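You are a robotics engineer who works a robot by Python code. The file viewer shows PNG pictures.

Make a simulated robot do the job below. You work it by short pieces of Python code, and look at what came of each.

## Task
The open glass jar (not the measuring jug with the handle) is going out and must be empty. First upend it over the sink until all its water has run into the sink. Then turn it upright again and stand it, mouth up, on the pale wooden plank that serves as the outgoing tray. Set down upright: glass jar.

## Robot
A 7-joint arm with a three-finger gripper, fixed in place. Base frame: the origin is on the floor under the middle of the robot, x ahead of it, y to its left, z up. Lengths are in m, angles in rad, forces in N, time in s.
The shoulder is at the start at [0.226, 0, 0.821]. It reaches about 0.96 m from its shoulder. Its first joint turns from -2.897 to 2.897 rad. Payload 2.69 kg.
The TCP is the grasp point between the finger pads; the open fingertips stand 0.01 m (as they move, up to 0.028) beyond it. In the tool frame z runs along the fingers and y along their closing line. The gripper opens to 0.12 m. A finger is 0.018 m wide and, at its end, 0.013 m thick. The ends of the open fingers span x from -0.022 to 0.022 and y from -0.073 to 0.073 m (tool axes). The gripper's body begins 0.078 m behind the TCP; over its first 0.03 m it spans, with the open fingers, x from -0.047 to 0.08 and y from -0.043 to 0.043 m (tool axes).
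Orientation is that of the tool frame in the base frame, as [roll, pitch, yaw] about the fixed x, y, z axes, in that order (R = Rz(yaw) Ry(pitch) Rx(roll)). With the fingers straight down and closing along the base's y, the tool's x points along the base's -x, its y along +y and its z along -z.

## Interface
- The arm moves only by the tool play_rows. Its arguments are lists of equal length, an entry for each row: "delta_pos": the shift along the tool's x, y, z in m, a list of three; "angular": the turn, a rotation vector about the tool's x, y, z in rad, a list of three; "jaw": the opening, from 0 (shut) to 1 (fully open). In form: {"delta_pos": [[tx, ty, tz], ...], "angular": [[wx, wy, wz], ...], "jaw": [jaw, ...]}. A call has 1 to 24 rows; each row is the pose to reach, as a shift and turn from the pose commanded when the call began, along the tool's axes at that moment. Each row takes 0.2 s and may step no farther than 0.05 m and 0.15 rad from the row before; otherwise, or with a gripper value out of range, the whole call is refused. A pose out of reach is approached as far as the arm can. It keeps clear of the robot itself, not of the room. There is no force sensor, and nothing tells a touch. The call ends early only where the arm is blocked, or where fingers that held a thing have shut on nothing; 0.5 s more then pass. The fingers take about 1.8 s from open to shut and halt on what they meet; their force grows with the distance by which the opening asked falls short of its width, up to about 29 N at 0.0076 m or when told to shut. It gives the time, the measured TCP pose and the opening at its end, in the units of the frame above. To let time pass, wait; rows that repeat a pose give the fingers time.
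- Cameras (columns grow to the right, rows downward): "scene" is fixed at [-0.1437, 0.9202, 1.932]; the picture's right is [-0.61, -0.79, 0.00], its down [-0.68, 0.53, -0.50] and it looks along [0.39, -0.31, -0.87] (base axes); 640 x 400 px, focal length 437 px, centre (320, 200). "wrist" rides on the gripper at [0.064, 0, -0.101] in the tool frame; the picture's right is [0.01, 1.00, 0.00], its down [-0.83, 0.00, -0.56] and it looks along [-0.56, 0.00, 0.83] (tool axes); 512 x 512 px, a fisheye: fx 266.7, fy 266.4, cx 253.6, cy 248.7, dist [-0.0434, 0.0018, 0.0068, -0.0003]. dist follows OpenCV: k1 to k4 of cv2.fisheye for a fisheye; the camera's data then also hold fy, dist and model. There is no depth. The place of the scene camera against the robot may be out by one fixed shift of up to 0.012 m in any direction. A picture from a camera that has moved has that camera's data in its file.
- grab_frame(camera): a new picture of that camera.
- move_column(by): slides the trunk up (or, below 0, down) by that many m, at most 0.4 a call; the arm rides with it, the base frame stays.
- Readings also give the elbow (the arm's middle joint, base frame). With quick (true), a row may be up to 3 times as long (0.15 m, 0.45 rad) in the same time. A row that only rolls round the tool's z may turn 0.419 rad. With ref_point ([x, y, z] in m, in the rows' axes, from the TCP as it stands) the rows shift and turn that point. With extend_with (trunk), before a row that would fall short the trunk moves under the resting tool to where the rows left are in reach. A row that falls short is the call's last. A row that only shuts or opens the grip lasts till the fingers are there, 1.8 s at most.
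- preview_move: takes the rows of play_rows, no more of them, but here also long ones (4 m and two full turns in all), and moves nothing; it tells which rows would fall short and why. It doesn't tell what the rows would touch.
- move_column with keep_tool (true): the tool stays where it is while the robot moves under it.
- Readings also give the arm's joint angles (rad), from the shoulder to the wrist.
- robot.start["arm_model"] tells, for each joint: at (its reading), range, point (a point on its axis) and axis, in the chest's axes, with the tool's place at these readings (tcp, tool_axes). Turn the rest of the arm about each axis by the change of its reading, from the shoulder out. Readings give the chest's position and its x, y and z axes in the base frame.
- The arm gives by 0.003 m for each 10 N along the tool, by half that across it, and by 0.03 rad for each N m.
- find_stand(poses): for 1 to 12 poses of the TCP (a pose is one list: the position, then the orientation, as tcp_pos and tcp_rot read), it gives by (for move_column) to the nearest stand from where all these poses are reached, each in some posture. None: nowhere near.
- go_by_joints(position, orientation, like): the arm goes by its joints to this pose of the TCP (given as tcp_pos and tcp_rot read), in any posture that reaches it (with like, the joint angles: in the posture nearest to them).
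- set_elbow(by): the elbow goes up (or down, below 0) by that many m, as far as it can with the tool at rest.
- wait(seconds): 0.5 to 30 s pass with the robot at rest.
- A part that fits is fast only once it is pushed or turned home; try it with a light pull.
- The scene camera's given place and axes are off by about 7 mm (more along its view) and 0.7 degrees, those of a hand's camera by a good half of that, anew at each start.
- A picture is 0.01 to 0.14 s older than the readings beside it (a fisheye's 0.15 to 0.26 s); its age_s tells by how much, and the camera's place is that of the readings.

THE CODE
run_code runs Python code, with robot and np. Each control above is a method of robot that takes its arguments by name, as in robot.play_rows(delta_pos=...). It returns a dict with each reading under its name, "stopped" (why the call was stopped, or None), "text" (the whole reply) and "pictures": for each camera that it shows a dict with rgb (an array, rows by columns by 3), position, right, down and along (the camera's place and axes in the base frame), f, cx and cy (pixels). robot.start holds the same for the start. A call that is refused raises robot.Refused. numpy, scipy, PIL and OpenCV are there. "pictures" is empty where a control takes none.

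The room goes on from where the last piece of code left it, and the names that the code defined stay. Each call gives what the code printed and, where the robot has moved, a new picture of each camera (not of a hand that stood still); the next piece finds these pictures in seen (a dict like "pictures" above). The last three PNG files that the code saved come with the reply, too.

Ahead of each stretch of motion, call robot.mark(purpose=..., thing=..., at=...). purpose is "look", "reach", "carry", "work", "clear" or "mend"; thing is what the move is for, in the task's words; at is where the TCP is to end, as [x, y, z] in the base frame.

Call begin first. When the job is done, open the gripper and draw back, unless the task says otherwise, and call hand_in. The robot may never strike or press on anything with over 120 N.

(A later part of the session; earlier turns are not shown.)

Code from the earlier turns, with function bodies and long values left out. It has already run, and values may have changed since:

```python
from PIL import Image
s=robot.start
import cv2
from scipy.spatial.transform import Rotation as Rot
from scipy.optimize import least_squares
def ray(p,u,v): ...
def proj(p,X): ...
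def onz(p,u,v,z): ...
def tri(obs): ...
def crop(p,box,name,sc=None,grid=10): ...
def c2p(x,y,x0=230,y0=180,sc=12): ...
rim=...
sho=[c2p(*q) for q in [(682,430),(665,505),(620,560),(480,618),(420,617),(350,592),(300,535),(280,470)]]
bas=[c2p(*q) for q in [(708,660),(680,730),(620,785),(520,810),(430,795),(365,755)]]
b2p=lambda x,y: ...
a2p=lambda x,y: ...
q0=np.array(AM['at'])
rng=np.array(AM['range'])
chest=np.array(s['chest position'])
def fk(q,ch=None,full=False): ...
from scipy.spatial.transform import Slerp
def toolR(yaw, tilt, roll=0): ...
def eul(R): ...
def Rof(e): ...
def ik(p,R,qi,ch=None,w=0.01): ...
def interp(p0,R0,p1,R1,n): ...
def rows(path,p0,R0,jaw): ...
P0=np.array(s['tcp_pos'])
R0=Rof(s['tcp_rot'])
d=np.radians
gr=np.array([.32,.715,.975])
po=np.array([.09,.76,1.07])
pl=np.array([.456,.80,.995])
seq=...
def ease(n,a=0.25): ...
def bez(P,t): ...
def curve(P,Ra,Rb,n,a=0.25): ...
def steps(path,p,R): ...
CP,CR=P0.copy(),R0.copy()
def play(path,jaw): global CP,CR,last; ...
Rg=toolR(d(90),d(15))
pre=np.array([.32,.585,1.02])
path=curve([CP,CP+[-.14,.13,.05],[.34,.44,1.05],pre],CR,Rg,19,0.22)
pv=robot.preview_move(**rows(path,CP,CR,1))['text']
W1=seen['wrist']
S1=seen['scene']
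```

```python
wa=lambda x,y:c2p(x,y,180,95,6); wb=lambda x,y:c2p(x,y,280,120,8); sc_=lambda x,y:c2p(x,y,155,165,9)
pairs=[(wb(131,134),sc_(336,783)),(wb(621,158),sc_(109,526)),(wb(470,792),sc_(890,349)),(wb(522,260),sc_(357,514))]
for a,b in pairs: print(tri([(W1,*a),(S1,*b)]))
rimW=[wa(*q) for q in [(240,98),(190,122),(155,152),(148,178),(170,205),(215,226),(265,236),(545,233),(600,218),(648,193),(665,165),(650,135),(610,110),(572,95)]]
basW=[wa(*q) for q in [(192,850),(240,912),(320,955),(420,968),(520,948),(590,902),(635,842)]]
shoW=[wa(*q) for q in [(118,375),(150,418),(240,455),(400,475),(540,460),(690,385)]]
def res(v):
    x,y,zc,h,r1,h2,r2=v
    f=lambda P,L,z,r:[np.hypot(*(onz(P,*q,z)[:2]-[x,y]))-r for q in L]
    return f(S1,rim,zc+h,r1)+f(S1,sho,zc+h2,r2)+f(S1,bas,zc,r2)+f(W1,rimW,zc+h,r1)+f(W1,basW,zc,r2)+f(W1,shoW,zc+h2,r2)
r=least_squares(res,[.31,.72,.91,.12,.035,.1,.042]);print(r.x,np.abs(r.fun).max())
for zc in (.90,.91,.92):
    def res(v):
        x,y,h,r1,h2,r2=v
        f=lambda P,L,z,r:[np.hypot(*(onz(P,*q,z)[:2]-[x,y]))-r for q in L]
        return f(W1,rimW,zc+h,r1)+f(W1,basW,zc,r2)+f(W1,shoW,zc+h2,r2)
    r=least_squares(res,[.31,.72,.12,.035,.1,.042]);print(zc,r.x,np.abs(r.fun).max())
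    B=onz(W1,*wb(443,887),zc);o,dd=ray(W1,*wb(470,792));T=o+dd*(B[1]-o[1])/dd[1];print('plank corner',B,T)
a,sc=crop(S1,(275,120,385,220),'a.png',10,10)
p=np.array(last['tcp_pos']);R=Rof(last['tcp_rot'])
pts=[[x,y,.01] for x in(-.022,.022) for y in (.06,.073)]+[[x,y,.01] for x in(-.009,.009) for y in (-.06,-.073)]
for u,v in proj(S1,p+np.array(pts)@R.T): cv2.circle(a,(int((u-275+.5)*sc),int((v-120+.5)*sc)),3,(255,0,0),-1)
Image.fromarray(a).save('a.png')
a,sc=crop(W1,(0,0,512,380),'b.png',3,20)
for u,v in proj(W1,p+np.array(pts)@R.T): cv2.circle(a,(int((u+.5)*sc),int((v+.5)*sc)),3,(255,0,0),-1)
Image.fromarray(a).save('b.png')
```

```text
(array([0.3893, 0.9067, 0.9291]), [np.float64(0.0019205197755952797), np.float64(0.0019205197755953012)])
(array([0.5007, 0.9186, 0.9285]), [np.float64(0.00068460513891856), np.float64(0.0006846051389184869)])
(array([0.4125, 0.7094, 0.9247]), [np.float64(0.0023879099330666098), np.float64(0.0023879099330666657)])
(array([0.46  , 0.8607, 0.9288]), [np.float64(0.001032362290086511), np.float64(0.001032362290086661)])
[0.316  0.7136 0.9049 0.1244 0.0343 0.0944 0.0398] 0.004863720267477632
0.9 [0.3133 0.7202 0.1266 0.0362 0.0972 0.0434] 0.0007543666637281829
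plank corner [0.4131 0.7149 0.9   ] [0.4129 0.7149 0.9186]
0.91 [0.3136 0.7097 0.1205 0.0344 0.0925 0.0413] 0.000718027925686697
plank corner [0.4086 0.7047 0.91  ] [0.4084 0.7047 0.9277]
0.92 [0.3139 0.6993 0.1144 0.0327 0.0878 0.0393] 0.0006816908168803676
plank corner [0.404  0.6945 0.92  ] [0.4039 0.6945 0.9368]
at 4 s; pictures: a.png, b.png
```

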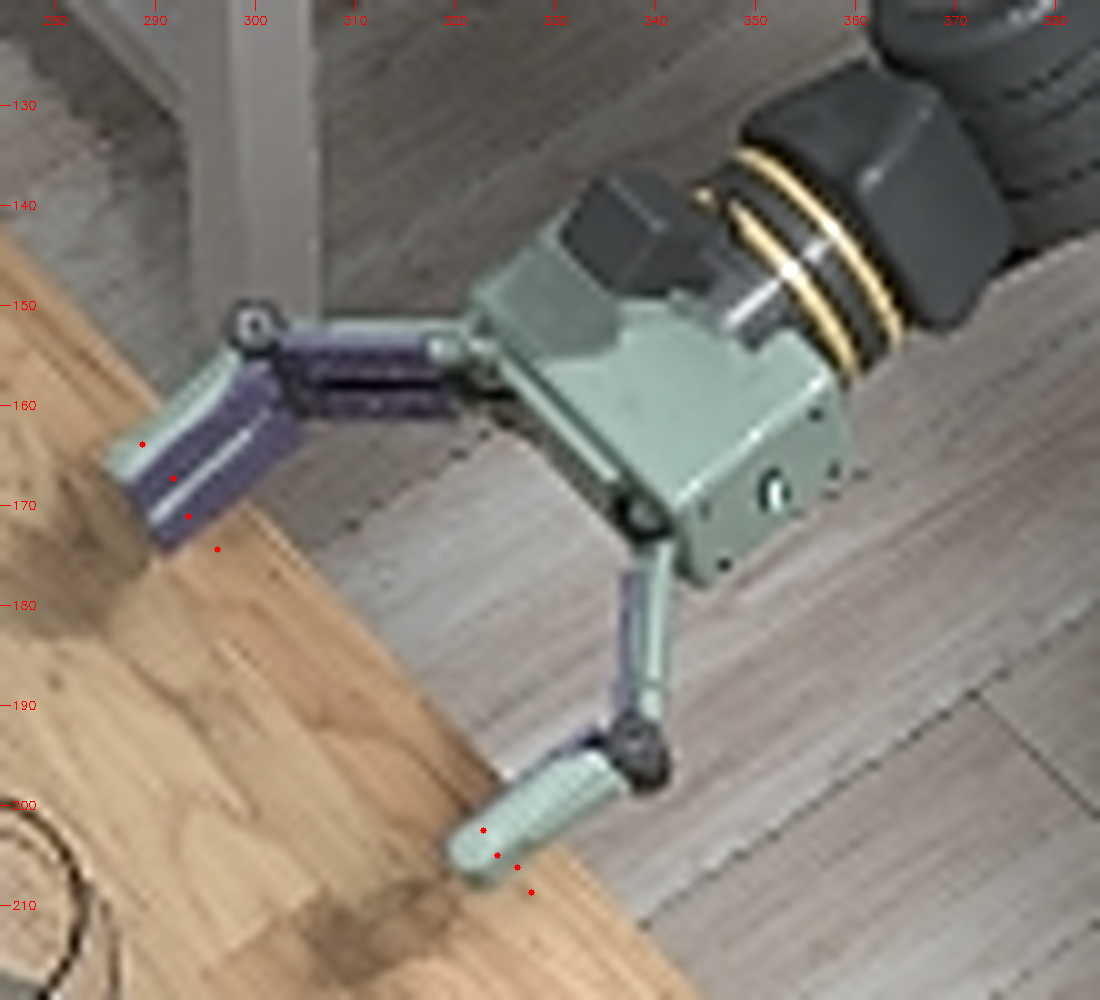

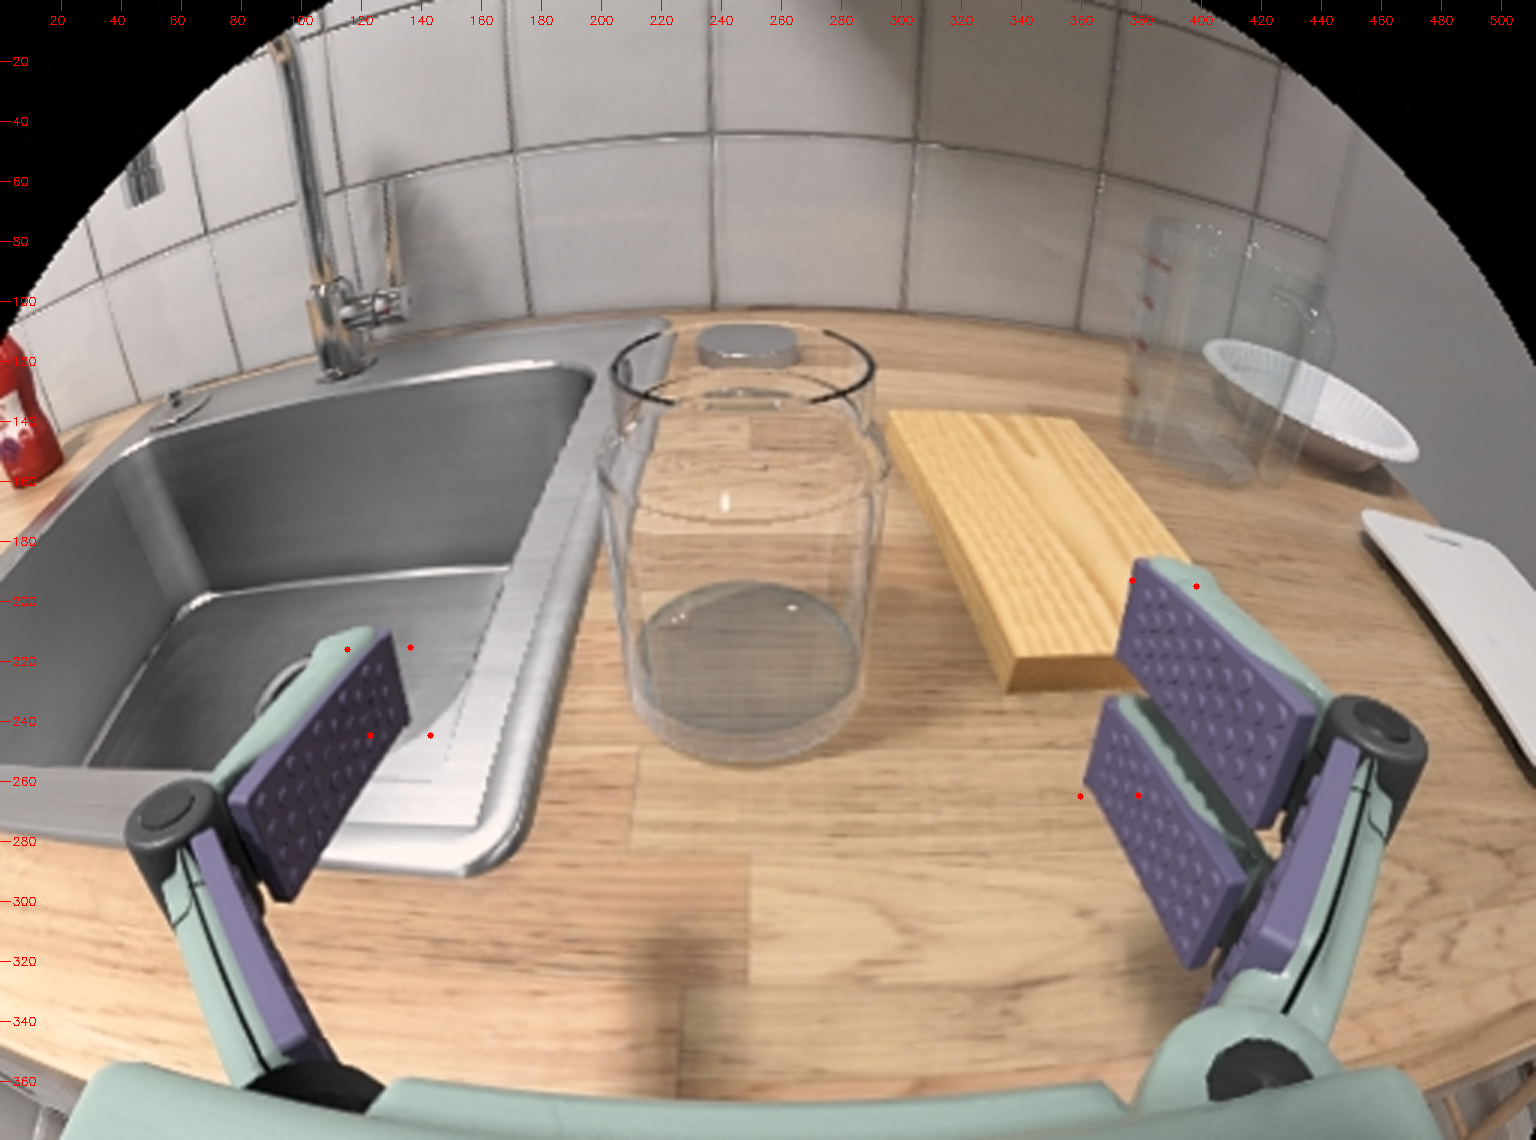

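```python
T1=(np.array(last['tcp_pos']),Rof(last['tcp_rot']))
def adj(P,v):
    Q=dict(P);A=np.c_[P['right'],P['down'],P['along']]
    B=A@Rot.from_rotvec(v[3:6]).as_matrix()
    Q['position']=np.array(P['position'])+A@v[:3];Q['right'],Q['down'],Q['along']=B.T
    return Q
w3=lambda x,y:c2p(x,y,0,0,3); s10=lambda x,y:c2p(x,y,275,120,10)
fw=[((.022,.06,.01),w3(1135,560)),((-.022,.06,.01),w3(1084,782)),((.009,-.06,.01),w3(391,632)),((-.009,-.06,.01),w3(410,722))]
fs=[((.022,.073,.01),s10(100,462)),((.022,.06,.01),s10(126,490)),((-.022,.06,.01),s10(166,558)),((.009,-.06,.01),s10(443,846)),((-.009,-.073,.01),s10(482,895))]
hl=[w3(*q) for q in [(205,233),(513,152),(712,133),(917,142),(1102,174),(1255,215)]]
def resB(v,extra=None):
    S=adj(S1,v[:6]);W=adj(W1,v[6:12]);x,y,zc,h,r1,h2,r2,th=v[12:20];PX=v[20:28].reshape(4,2)
    out=list(v[:3]/.008)+list(v[3:6]/.009)+list(v[6:9]/.003)+list(v[9:12]/.005)
    f=lambda P,L,z,r,sg:[(np.hypot(*(onz(P,*q,z)[:2]-[x,y]))-r)/sg for q in L]
    out+=f(S,rim,zc+h,r1,.0012)+f(S,sho,zc+h2,r2,.002)+f(S,bas,zc,r2,.002)+f(W,rimW,zc+h,r1,.001)+f(W,basW,zc,r2,.001)+f(W,shoW,zc+h2,r2,.001)
    for (a,b),X in zip(pairs,PX):
        X=np.r_[X,zc+th];out+=list((proj(W,X)[0]-a)/.6)+list((proj(S,X)[0]-b)/.5)
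    out+=list((proj(W,np.r_[PX[2],zc])[0]-wb(443,887))/.6)
    for t,o in fw: out+=list((proj(W,T1[0]+T1[1]@t)[0]-o)/2.5)
    for t,o in fs: out+=list((proj(S,T1[0]+T1[1]@t)[0]-o)/1.)
    if extra: out+=extra(v)
    return np.array(out)
v0=np.r_[np.zeros(12),.316,.714,.905,.124,.034,.094,.041,.018,.389,.907,.5,.918,.412,.709,.46,.86]
r=least_squares(resB,v0);V=r.x;sd=np.sqrt(np.diag(np.linalg.inv(r.jac.T@r.jac)))
print(V[:6],V[6:12]);print(V[12:20],sd[12:20]);print(V[20:]);print(r.fun.round(1))
S=adj(S1,V[:6]);W=adj(W1,V[6:12]);zc=V[14]
print('spout',tri([(W,*w3(145,203)),(S,*a2p(712,945))]))
for q in [(478,825),(590,380),(125,450),(0,768),(530,600),(350,383)]: print('basin',onz(W,*w3(*q),zc))
print('plank4',onz(S,*sc_(663,123),zc+V[19]))
print('jug',onz(W,*w3(1230,483),zc),onz(W,*w3(1128,443),zc))
```

```text
[ 0.0034 -0.0008  0.0017  0.0018  0.0067  0.0007] [ 0.0013  0.0023  0.0034 -0.002   0.0011  0.0008]
[0.3153 0.7045 0.9111 0.1171 0.0335 0.0901 0.0405 0.0176] [0.0008 0.0012 0.0018 0.0013 0.0003 0.0011 0.0005 0.001 ]
[0.3876 0.8956 0.4969 0.9069 0.4076 0.6991 0.4567 0.8498]
[ 0.4 -0.1  0.2  0.2  0.7  0.1  0.4  0.8  1.1 -0.4  0.2  0.2  0.1  0.2 -0.2  0.3 -0.1  0.2 -0.2 -0.1  0.2  0.1 -0.1 -0.4  0.1  0.1 -0.3 -0.5 -0.1
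  0.3 -0.1 -0.4  0.5  0.7  0.7  0.1  0.1  0.6  0.1 -0.6 -0.3  0.1  0.2  0.3 -0.2 -0.2 -0.1  0.1  0.3  0.2 -0.1  0.1 -0.7 -0.5  0.2  0.4  0.2 -0.7
 -0.4  0.1  0.5 -0.1 -0.1 -0.1  0.5  0.  -0.2  0.1 -0.   0.1 -0.1  0.1  0.   0.4 -0.3  0.5  0.6  0.   0.5 -0.2  0.3 -0.1  0.1 -0.4  0.1 -0.5  0.2
  0.6 -0.2  0.9 -0.  -0.2 -0.8  0.3 -0.1  0.9  0.2 -0.3 -0.5  0.6  0.9]
spout (array([-0.019 ,  0.8915,  1.1131]), [np.float64(0.0003088425146620196), np.float64(0.0003088425146619875)])
basin [0.2333 0.6402 0.9111]
basin [0.2097 0.9863 0.9111]
basin [-0.2367  1.0153  0.9111]
basin [-0.0496  0.6569  0.9111]
basin [0.2274 0.7511 0.9111]
basin [0.0034 1.0436 0.9111]
plank4 [0.5166 0.7094 0.9287]
jug [0.6041 0.8881 0.9111] [0.5437 0.9216 0.9111]
at 4 s; pictures: none, as the robot has not moved
```

```python
gr=np.array([.3153,.7055,.965])
path=curve([CP,[.316,.64,.983],gr],CR,Rg,8,0.4)
print(steps(path,CP,CR))
robot.mark(purpose='reach',thing='glass jar',at=gr.tolist())
play(path,1);
```

```text
[np.float64(0.02767498250732383), 2.291769922558827e-16]
time: 6.2
tcp_pos: [0.3154, 0.7048, 0.9649]
tcp_rot: [3.137, -1.312, 1.58]
finger_gap: 0.1199
joint angles: [-0.485, 1.852, -1.286, 1.705, -2.22, 0.846, 0.983]
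elbow: [0.512, 0.1899, 0.9306]
joints allow a turn about the tool's z of: [2.967, -4.189]
trunk travel left (down, up): [-0.398, 0.215]
chest position: [0.1266, 0.0001, 0.8205]
chest axes: [[1.0, 0.0, -0.0001], [0.0, 1.0, -0.0001], [0.0001, 0.0001, 1.0]]
err [ 0.0001 -0.0007 -0.0001] [ 0.003  -0.0012  0.0048]
at 6 s; pictures: scene, wrist
```

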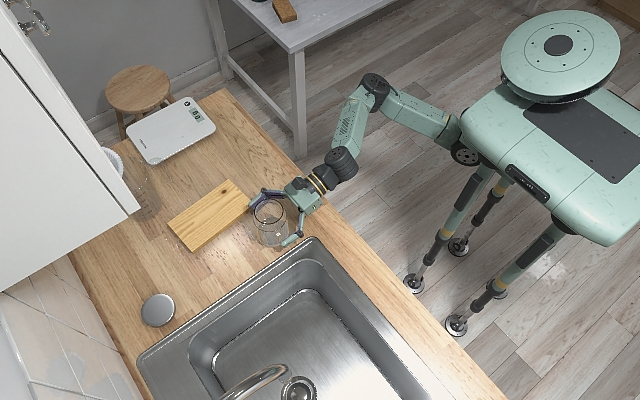

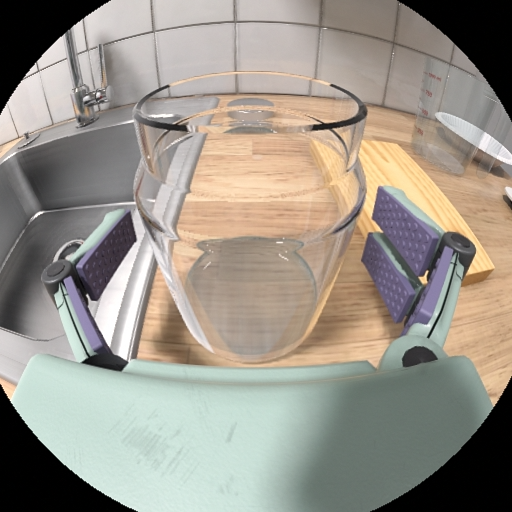

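```python
W2=seen['wrist'];S2=seen['scene'];T2=(np.array(last['tcp_pos']),Rof(last['tcp_rot']))
def overlay(P,v,box,name,sc,c,R=np.eye(3),extra=[]):
    a,sc=crop(P,box,name,sc,20);Q=adj(P,v);t=np.linspace(0,2*np.pi,48,endpoint=False)
    X=np.vstack([c+np.c_[r*np.cos(t),r*np.sin(t),h+0*t]@R.T for h,r in [(0,V[18]),(V[17],V[18]),(V[15],V[16])]]+list(extra))
    for u,w in proj(Q,X): cv2.circle(a,(int((u-box[0]+.5)*sc),int((w-box[1]+.5)*sc)),2,(255,0,0),-1)
    Image.fromarray(a).save(name)
PC=np.c_[V[20:28].reshape(4,2),np.full(4,V[14]+V[19])]
overlay(W2,V[6:12],(0,40,512,380),'a.png',3,V[12:15],extra=[PC,[[.5166,.7094,.9287]]])
```

```text
at 6 s; pictures: a.png
```

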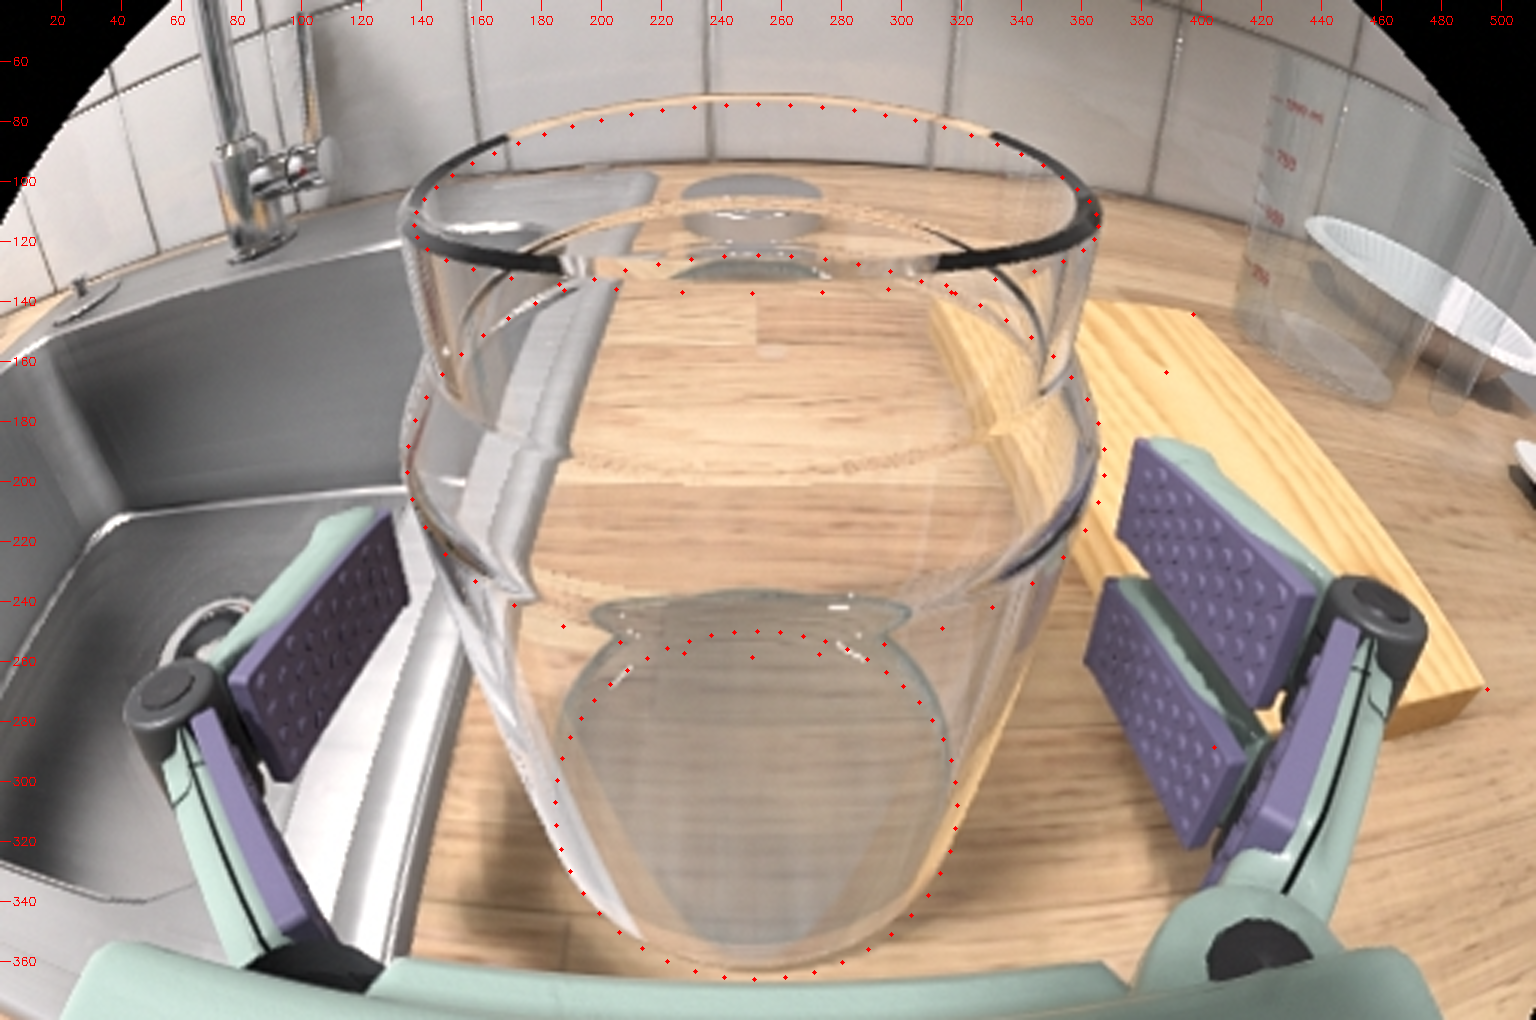

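```python
JG=0.56
robot.mark(purpose='reach',thing='glass jar',at=gr.tolist())
play([(CP,CR)],JG);
```

```text
time: 7.5
tcp_pos: [0.3153, 0.7046, 0.9651]
tcp_rot: [3.137, -1.312, 1.58]
finger_gap: 0.079
joint angles: [-0.485, 1.852, -1.285, 1.705, -2.22, 0.846, 0.983]
elbow: [0.5139, 0.1928, 0.931]
joints allow a turn about the tool's z of: [2.967, -4.189]
trunk travel left (down, up): [-0.398, 0.215]
chest position: [0.1265, -0.0, 0.8205]
chest axes: [[1.0, 0.0, 0.0], [0.0, 1.0, 0.0], [0.0, 0.0, 1.0]]
err [ 0.     -0.0009  0.0001] [ 0.003  -0.0012  0.0048]
at 7 s; pictures: scene, wrist
```

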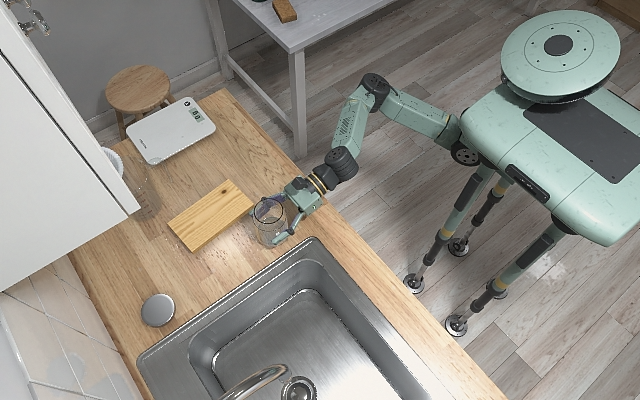

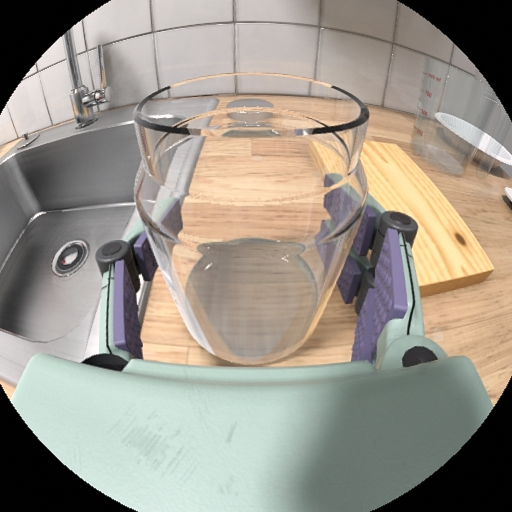

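```python
W3=seen['wrist'];T3=(np.array(last['tcp_pos']),Rof(last['tcp_rot']))
Ry=lambda th:Rot.from_rotvec([0,-th,0]).as_matrix()
po=np.array([.09,.78,1.025]);po2=np.array([.07,.78,1.07])
n=17
pos=[bez([gr,gr+[0,0,.085],[.23,.77,1.035],po],t) for t in ease(n,.4)]
ths=np.r_[np.zeros(n-8),ease(8,.3)*d(42)]
path1=[(p,Ry(t)@Rg) for p,t in zip(pos,ths)]
for p,t in zip(pos,ths): print(p,round(np.degrees(t)))
e=ease(23,.2)
path2=[(po+(po2-po)*np.array([t,t,t*t]),Ry(d(42)+t*d(136))@Rg) for t in e]
print(steps(path1,CP,CR),steps(path2,*path1[-1]))
pv=robot.preview_move(**rows(path1[::2]+path2[::2],CP,CR,JG))['text'];print(pv)
if 'every row is in reach' in pv:
    robot.mark(purpose='carry',thing='glass jar',at=po.tolist())
    play(path1,JG)
```

```text
[0.3153 0.7055 0.9655] 0
[0.3152 0.7055 0.9686] 0
[0.3148 0.7059 0.9758] 0
[0.313  0.7072 0.9868] 0
[0.3082 0.7104 0.9999] 0
[0.299  0.7162 1.0124] 0
[0.2847 0.7244 1.0223] 0
[0.266  0.734  1.0286] 0
[0.2431 0.7442 1.032 ] 0
[0.2163 0.7543 1.0328] 1
[0.1861 0.7636 1.0319] 6
[0.1555 0.771  1.0299] 14
[0.1286 0.7757 1.0279] 21
[0.1083 0.7784 1.0264] 29
[0.096  0.7795 1.0254] 36
[0.0908 0.7799 1.0251] 41
[0.09  0.78  1.025] 42
[np.float64(0.03165150572386121), 0.13089969389957481] [np.float64(0.004398160474040675), 0.12900259688653828]
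would fall short: row 19, 20, 21 (row 19: the arm would meet the robot's body; short by 0.01 m and 0.297 rad; another posture of the arm reaches the last pose; with extend_with the robot looks for a place from which the rows are in reach)
at 7 s; pictures: scene, wrist
```

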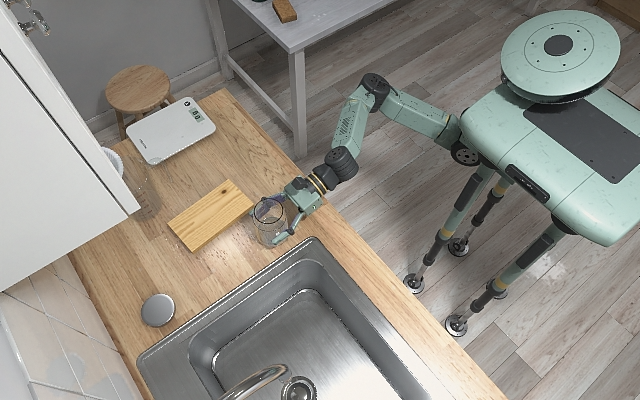

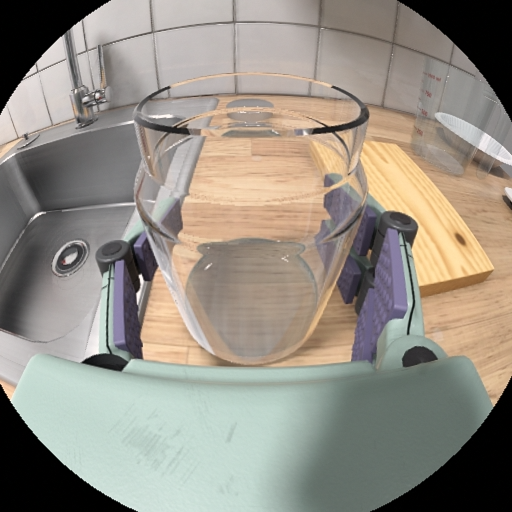

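```python
Rz=lambda a:Rot.from_rotvec([0,0,a]).as_matrix()
jax=Rg.T@[0,0,1]
def plan(po,po2,yaw1,yaw2,tilt2,roll2=178):
    n=17
    ts=ease(n,.4)
    pos=[bez([gr,gr+[0,0,.085],[.23,.77,1.035],po],t) for t in ts]
    ths=np.r_[np.zeros(n-8),ease(8,.3)*d(42)]
    tl=lambda th:d(tilt2)+(d(15)-d(tilt2))*(1+np.cos(th))/2
    p1=[(p,toolR(d(90+(yaw1-90)*u),tl(t),-t)) for p,t,u in zip(pos,ths,ts)]
    p2=[]
    for t in ease(23,.2):
        th=d(42)+t*d(roll2-42)
        p2.append((po+(po2-po)*np.array([t,t,t*t]),toolR(d(yaw1+(yaw2-yaw1)*t),tl(th),-th)))
    return p1,p2
for x1,x2,yaw1,yaw2,tilt2 in [(.1,.1,90,90,-15),(.1,.1,90,90,-10),(.1,.1,90,90,0),(.1,.1,95,100,-12),(.11,.11,92,100,-10),(.1,.1,100,105,-10)]:
    p1,p2=plan(np.array([x1,.79,1.025]),np.array([x2,.79,1.07]),yaw1,yaw2,tilt2)
    print((x1,x2,yaw1,yaw2,tilt2),p2[-1][1]@jax,p2[10][1]@jax,robot.preview_move(**rows(p1[::2]+p2[::2],CP,CR,JG))['text'])
```

```text
(0.1, 0.1, 90, 90, -15) [-0.0337 -0.0003 -0.9994] [-0.9269 -0.2381 -0.2902] would fall short: row 18, 19, 20, 21 (row 18: joint 2, 5 at its end (1 is at the shoulder); short by 0.002 m and 0.14 rad; another posture of the arm reaches the last pose; with extend_with the robot looks for a place from which the rows are in reach)
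(0.1, 0.1, 90, 90, -10) [-0.0337 -0.0874 -0.9956] [-0.9269 -0.2539 -0.2764] every row is in reach
(0.1, 0.1, 90, 90, 0) [-0.0337 -0.2589 -0.9653] [-0.9269 -0.2832 -0.2464] every row is in reach
(0.1, 0.1, 95, 100, -12) [-0.0241 -0.0577 -0.998 ] [-0.8875 -0.3645 -0.282 ] would fall short: row 18, 19, 20, 21 (row 18: joint 5 at its end (1 is at the shoulder); short by 0.005 m and 0.209 rad; another posture of the arm reaches the last pose; with extend_with the robot looks for a place from which the rows are in reach)
(0.11, 0.11, 92, 100, -10) [-0.018  -0.0919 -0.9956] [-0.8966 -0.3461 -0.2764] every row is in reach
(0.1, 0.1, 100, 105, -10) [-0.0099 -0.0931 -0.9956] [-0.851  -0.4465 -0.2764] every row is in reach
at 7 s; pictures: scene, wrist
```

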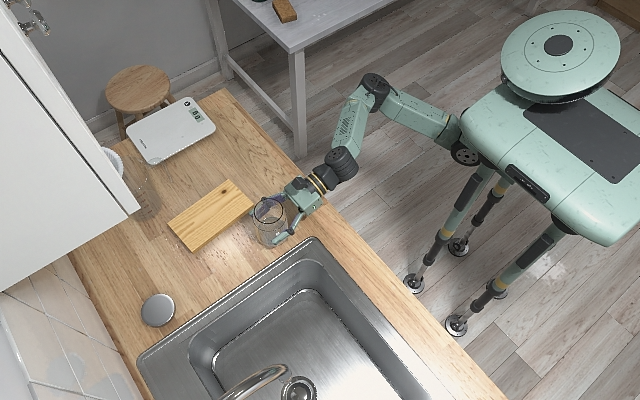

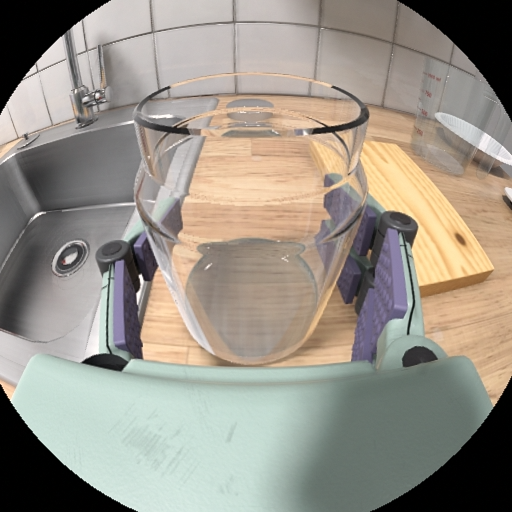

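```python
po=np.array([.10,.79,1.025]);po2=np.array([.10,.79,1.06])
path1,path2=plan(po,po2,90,90,-6)
print(steps(path1,CP,CR),steps(path2,*path1[-1]))
pv=robot.preview_move(**rows(path1[::2]+path2[::2],CP,CR,JG))['text'];print(pv)
if 'every row is in reach' in pv:
    robot.mark(purpose='carry',thing='glass jar',at=po.tolist())
    play(path1,JG)
    print(robot.preview_move(**rows(path2,CP,CR,JG))['text'])
```

```text
[np.float64(0.03076965150652369), 0.13128373691758777] [np.float64(0.0033167836493313008), 0.13114208027024304]
every row is in reach
time: 11.4
tcp_pos: [0.0992, 0.7891, 1.022]
tcp_rot: [1.888, -0.811, 2.911]
finger_gap: 0.079
joint angles: [-1.119, 1.941, -1.368, 1.244, -2.363, 1.005, 0.319]
elbow: [0.3419, 0.3152, 0.9594]
joints allow a turn about the tool's z of: [3.142, -3.491]
trunk travel left (down, up): [-0.398, 0.215]
chest position: [0.1265, 0.0001, 0.8202]
chest axes: [[1.0, 0.0, 0.0], [0.0, 1.0, -0.0002], [0.0, 0.0002, 1.0]]
err [-0.0008 -0.0009 -0.003 ] [-0.0018 -0.0012  0.0033]
every row is in reach
at 11 s; pictures: scene, wrist
```

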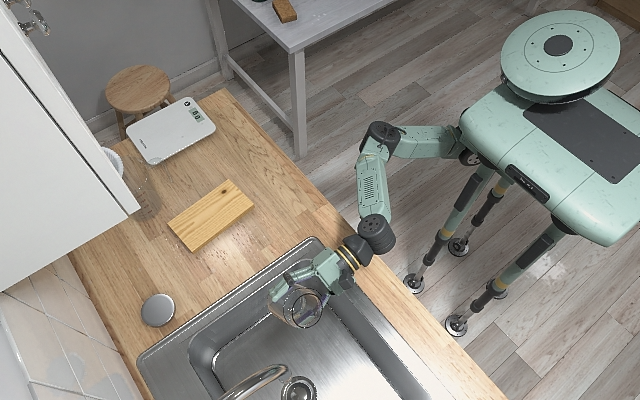

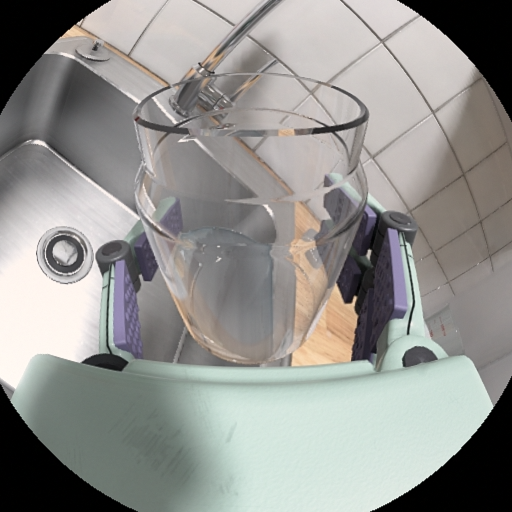

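```python
robot.mark(purpose='work',thing='glass jar',at=po2.tolist())
r_=play(path2,JG)
for c,p in r_['pictures'].items(): Image.fromarray(p['rgb']).save(c+'_end.png')
print(robot.wait(seconds=2.5)['text'])
```

```text
time: 16.1
tcp_pos: [0.0983, 0.7894, 1.0577]
tcp_rot: [0.296, 1.464, 1.866]
finger_gap: 0.079
joint angles: [-1.072, 1.993, -1.52, 1.34, -2.758, 0.876, -1.634]
elbow: [0.3516, 0.3048, 0.9703]
joints allow a turn about the tool's z of: [4.887, -1.571]
trunk travel left (down, up): [-0.398, 0.215]
chest position: [0.1265, 0.0001, 0.8204]
chest axes: [[1.0, 0.0, 0.0], [0.0, 1.0, -0.0003], [0.0, 0.0003, 1.0]]
err [-0.0017 -0.0006 -0.0023] [-0.0025 -0.0036 -0.0028]
time: 18.6
tcp_pos: [0.0983, 0.7893, 1.0578]
tcp_rot: [0.309, 1.461, 1.878]
finger_gap: 0.079
joint angles: [-1.072, 1.993, -1.52, 1.342, -2.758, 0.876, -1.632]
elbow: [0.3516, 0.3048, 0.9703]
trunk travel left (down, up): [-0.398, 0.215]
chest position: [0.1265, 0.0001, 0.8204]
chest axes: [[1.0, 0.0, 0.0], [0.0, 1.0, -0.0002], [0.0, 0.0002, 1.0]]
at 19 s; pictures: scene, wrist
```

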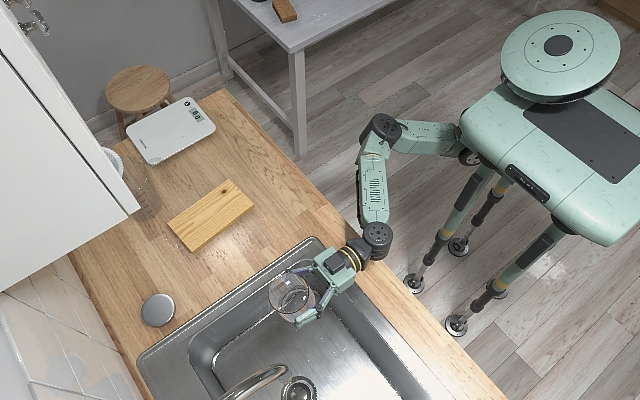

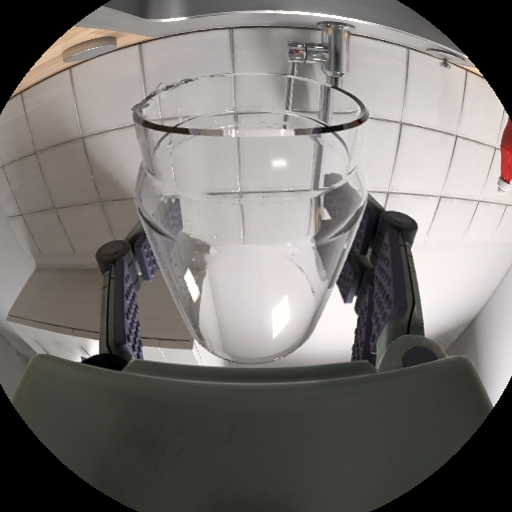

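```python
W4=seen['wrist'];S4=seen['scene']
crop(W4,(110,50,400,380),'a.png',4,20)
crop(S4,(200,210,480,400),'b.png',5,20)
PC4=np.array([[.3876,.8956],[.4969,.9069],[.4076,.6991],[.5166,.7094]]);print(PC4.mean(0))
```

```text
[0.4522 0.8027]
at 19 s; pictures: a.png, b.png
```

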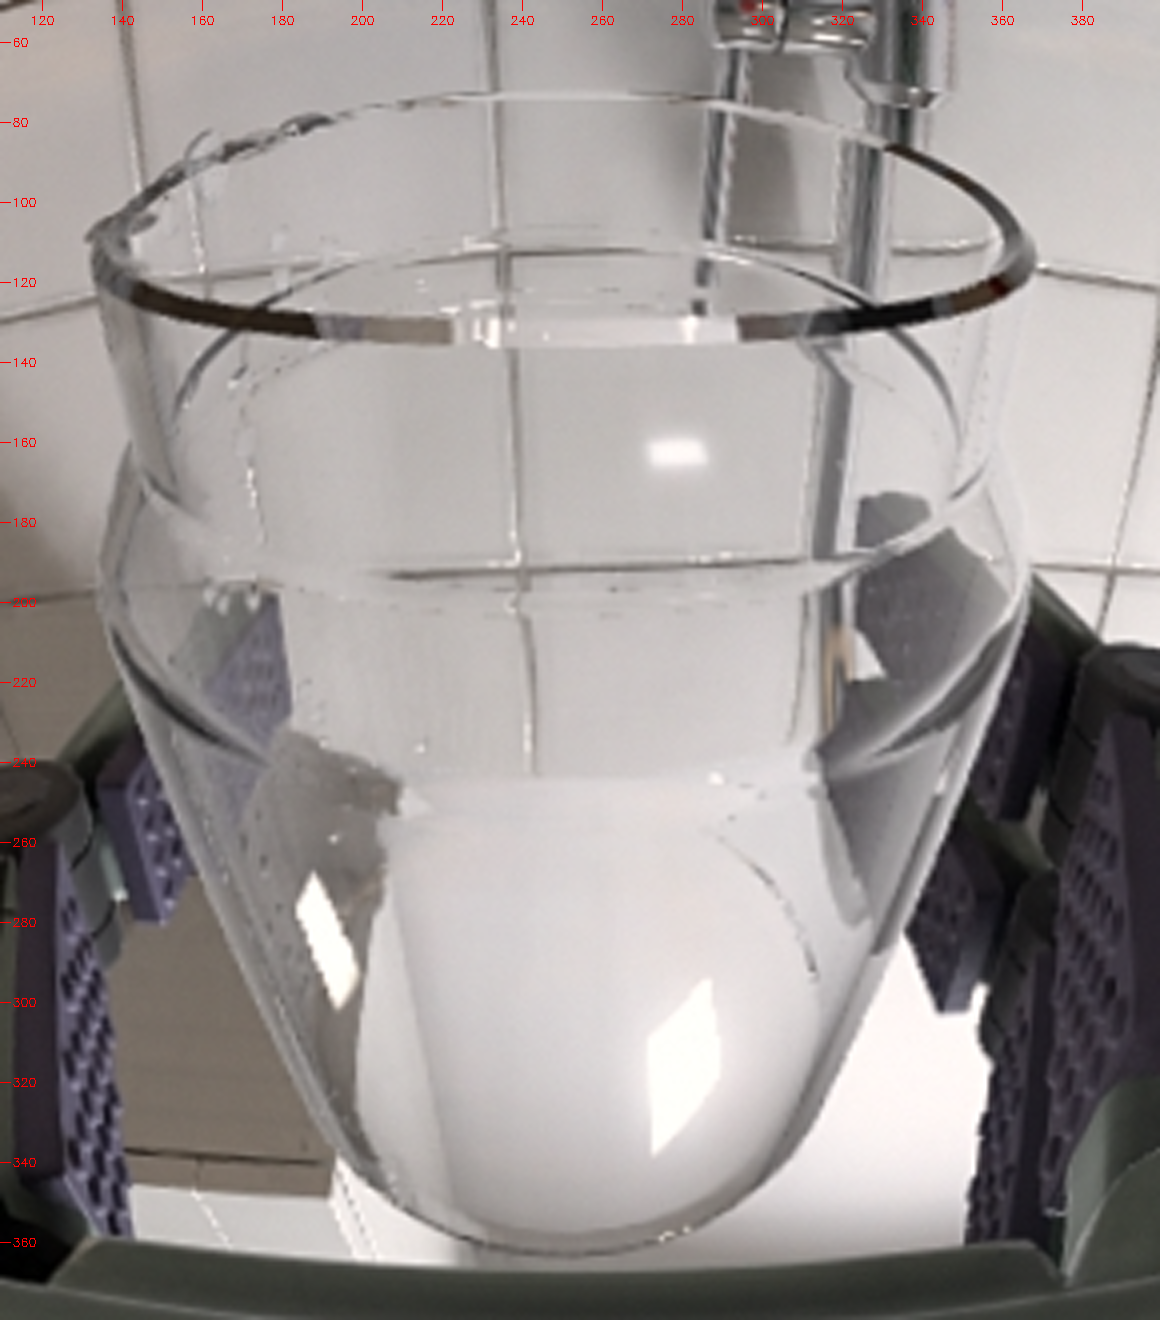

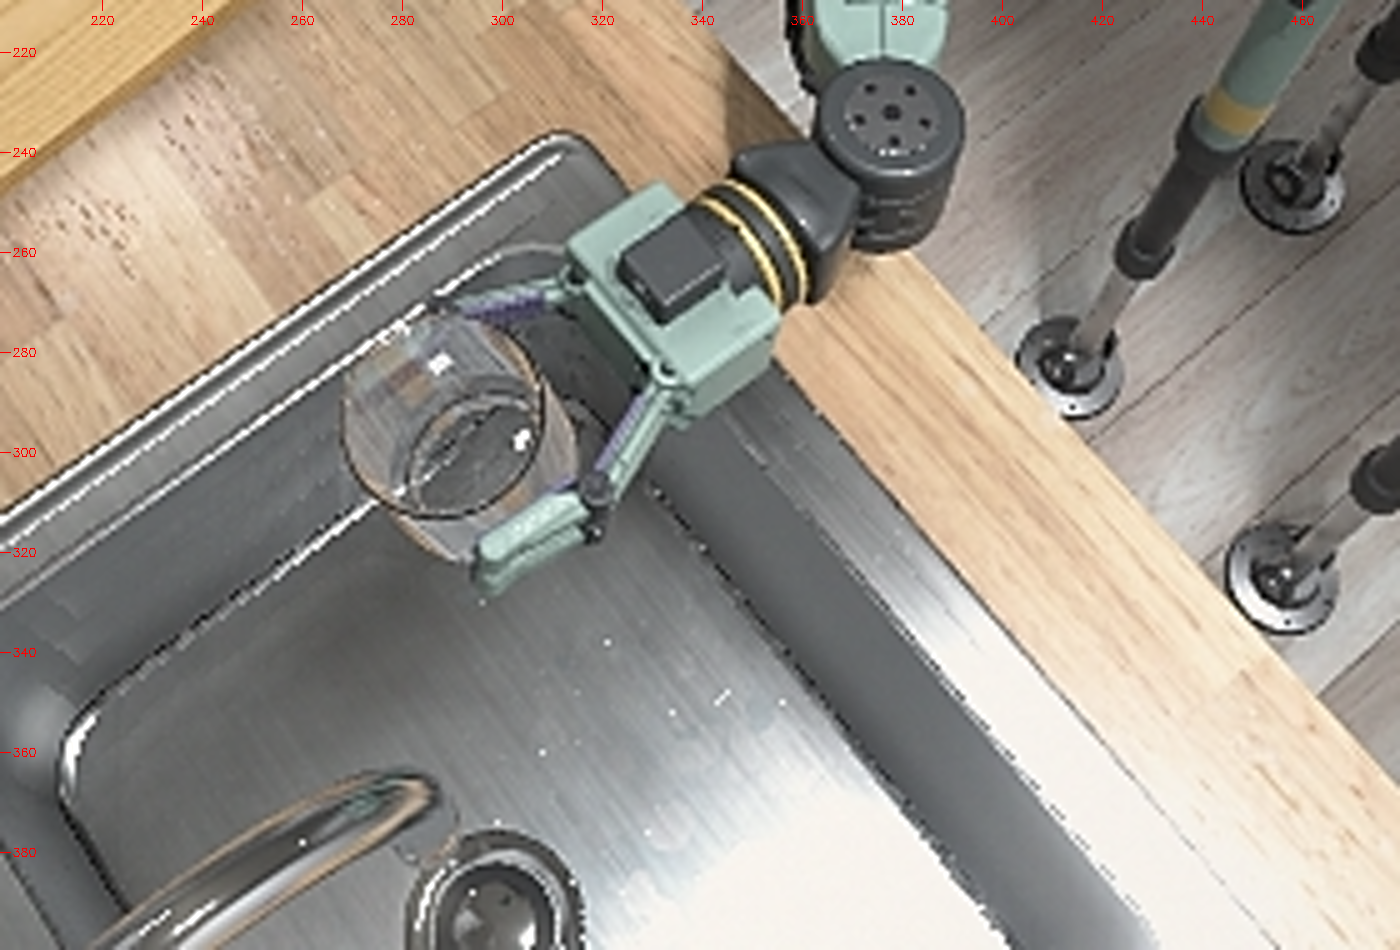

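```python
robot.wait(seconds=3)
up=np.array([.14,.79,1.04]);pl=np.array([.452,.801,.9825]);Rp=toolR(d(86),d(15))
tl=lambda th:d(-6)+d(21)*(1+np.cos(th))/2
path3=[(po2+(up-po2)*t**3,toolR(d(90),tl(d(178)*(1-t)),-d(178)*(1-t))) for t in ease(24,.11)]
path4=curve([up,[.30,.795,1.04],[.452,.801,1.06],[.452,.801,1.01],pl],Rg,Rp,18,.4)
print(steps(path3,CP,CR),steps(path4,*path3[-1]))
pv=robot.preview_move(**rows(path3[1::2]+path4[1::2],CP,CR,JG))['text'];print(pv)
if 'every row is in reach' in pv:
    robot.mark(purpose='work',thing='glass jar',at=up.tolist())
    play(path3,JG)
```

```text
[np.float64(0.005411080426063185), 0.1478507006929569] [np.float64(0.04588750934553083), 0.0064641824147939125]
every row is in reach
time: 26.9
tcp_pos: [0.1383, 0.7877, 1.0398]
tcp_rot: [3.141, -1.31, 1.574]
finger_gap: 0.079
joint angles: [-1.199, 1.681, -0.909, 1.213, -2.581, 1.203, 0.677]
elbow: [0.329, 0.3412, 0.8842]
joints allow a turn about the tool's z of: [2.443, -4.014]
trunk travel left (down, up): [-0.398, 0.215]
chest position: [0.1252, 0.0009, 0.8233]
chest axes: [[1.0, 0.0, 0.0], [0.0, 1.0, -0.0001], [0.0, 0.0001, 1.0]]
err [-0.0017 -0.0023 -0.0002] [ 0.001  -0.0002  0.0026]
at 27 s; pictures: scene, wrist
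```

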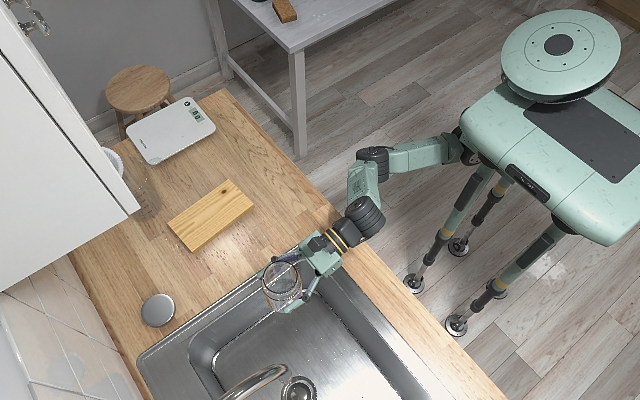

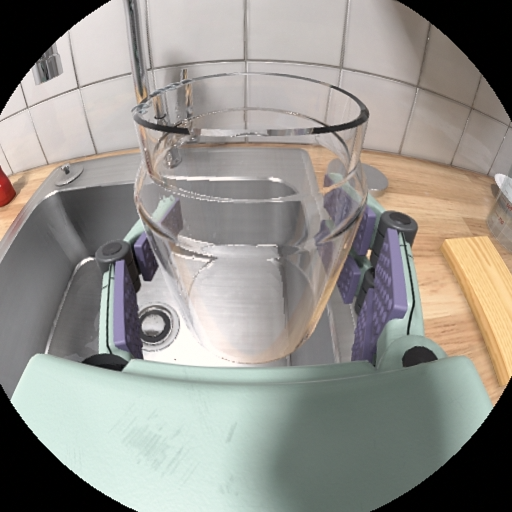

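```python
q=np.array(last['joint angles'])
for p,R in path4: q,e=ik(p,R,q)
print(q,fk(q,full=True)[2][3:6])
print(np.array([p for p,R in path4]))
robot.mark(purpose='carry',thing='glass jar',at=pl.tolist())
play(path4,JG);
```

```text
[-0.8248  1.5243 -0.7615  1.1077 -2.3373  0.9642  0.2251] [[0.4539 0.282  0.8308]
 [0.4679 0.3859 0.8901]
 [0.4361 0.5742 1.0434]]
[[0.1411 0.79   1.04  ]
 [0.1479 0.7902 1.04  ]
 [0.1644 0.7908 1.0402]
 [0.1924 0.7917 1.0406]
 [0.2308 0.793  1.0415]
 [0.276  0.7945 1.0424]
 [0.3219 0.7962 1.0424]
 [0.3621 0.7976 1.0406]
 [0.3946 0.7988 1.0364]
 [0.4191 0.7997 1.0297]
 [0.436  0.8004 1.0207]
 [0.4459 0.8008 1.0103]
 [0.4503 0.8009 1.0003]
 [0.4517 0.801  0.9923]
 [0.452  0.801  0.9869]
 [0.452  0.801  0.9839]
 [0.452  0.801  0.9827]
 [0.452  0.801  0.9825]]
time: 30.5
tcp_pos: [0.451, 0.7998, 0.9836]
tcp_rot: [3.137, -1.313, 1.51]
finger_gap: 0.079
joint angles: [-0.813, 1.536, -0.782, 1.105, -2.313, 0.951, 0.225]
elbow: [0.4566, 0.2805, 0.8347]
joints allow a turn about the tool's z of: [3.142, -3.491]
trunk travel left (down, up): [-0.398, 0.215]
chest position: [0.1247, 0.0007, 0.8215]
chest axes: [[1.0, 0.0, 0.0], [0.0, 1.0, 0.0001], [0.0, -0.0001, 1.0]]
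err [-0.001  -0.0012  0.0011] [ 0.0039 -0.0014  0.0046]
at 31 s; pictures: scene, wrist
```

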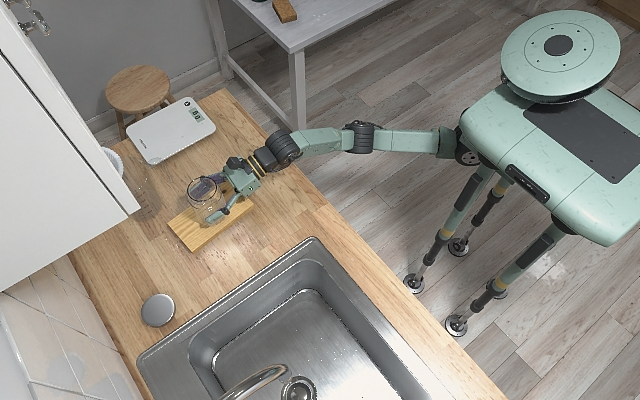

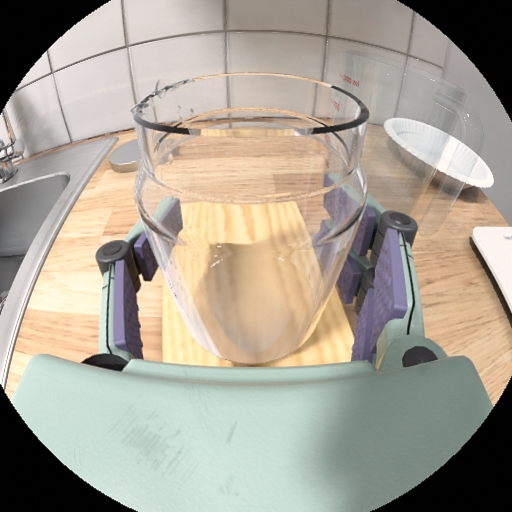

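```python
back=pl-0.17*Rp[:,2]+[0,0,.02]
path5=curve([pl,pl-0.09*Rp[:,2],back],Rp,Rp,8,.4)
pv=robot.preview_move(**rows(path5,CP,CR,1))['text'];print(pv,steps(path5,CP,CR))
robot.mark(purpose='clear',thing='glass jar',at=back.tolist())
r_=play([(CP,CR)],1)
if r_['finger_gap']>.11 and 'every row is in reach' in pv: play(path5,1)
```

```text
every row is in reach [np.float64(0.03681476652160186), 0]
time: 31.7
tcp_pos: [0.4513, 0.8005, 0.9818]
tcp_rot: [3.133, -1.312, 1.506]
finger_gap: 0.1197
joint angles: [-0.813, 1.534, -0.785, 1.11, -2.327, 0.953, 0.241]
elbow: [0.4564, 0.2789, 0.8327]
joints allow a turn about the tool's z of: [3.142, -3.491]
trunk travel left (down, up): [-0.398, 0.215]
chest position: [0.1247, 0.0007, 0.8214]
chest axes: [[1.0, 0.0, 0.0], [0.0, 1.0, 0.0], [0.0, 0.0, 1.0]]
err [-0.0007 -0.0005 -0.0007] [ 0.0028 -0.0024 -0.0033]
time: 33.7
tcp_pos: [0.4387, 0.6366, 1.0462]
tcp_rot: [3.133, -1.314, 1.506]
finger_gap: 0.1197
joint angles: [-0.555, 1.496, -0.663, 1.669, -2.26, 1.311, 0.415]
elbow: [0.5217, 0.2098, 0.8202]
joints allow a turn about the tool's z of: [3.142, -3.665]
trunk travel left (down, up): [-0.398, 0.215]
chest position: [0.1247, 0.0006, 0.8217]
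chest axes: [[1.0, 0.0, 0.0001], [0.0, 1.0, 0.0001], [-0.0001, -0.0001, 1.0]]
err [-0.0018 -0.0006 -0.0003] [ 0.0048 -0.0025 -0.0033]
at 34 s; pictures: scene, wrist
```

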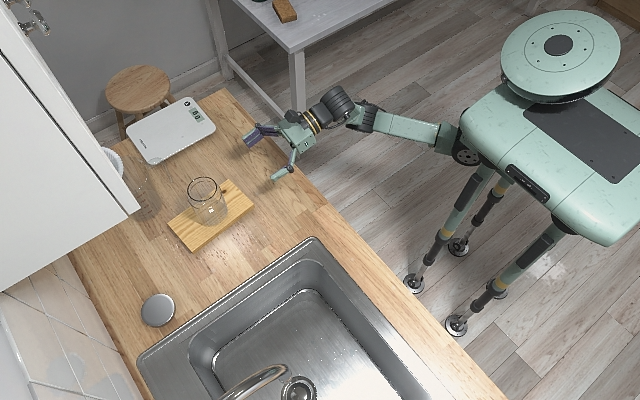

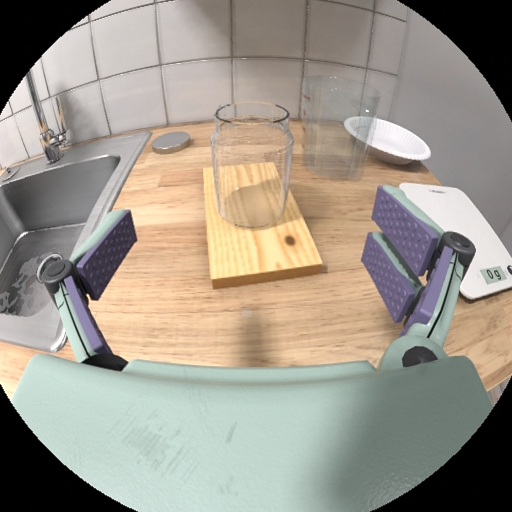

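```python
crop(seen['wrist'],(0,80,350,360),'a.png',4,0)
crop(seen['scene'],(80,80,460,400),'b.png',4,0);
```

```text
at 34 s; pictures: a.png, b.png
```

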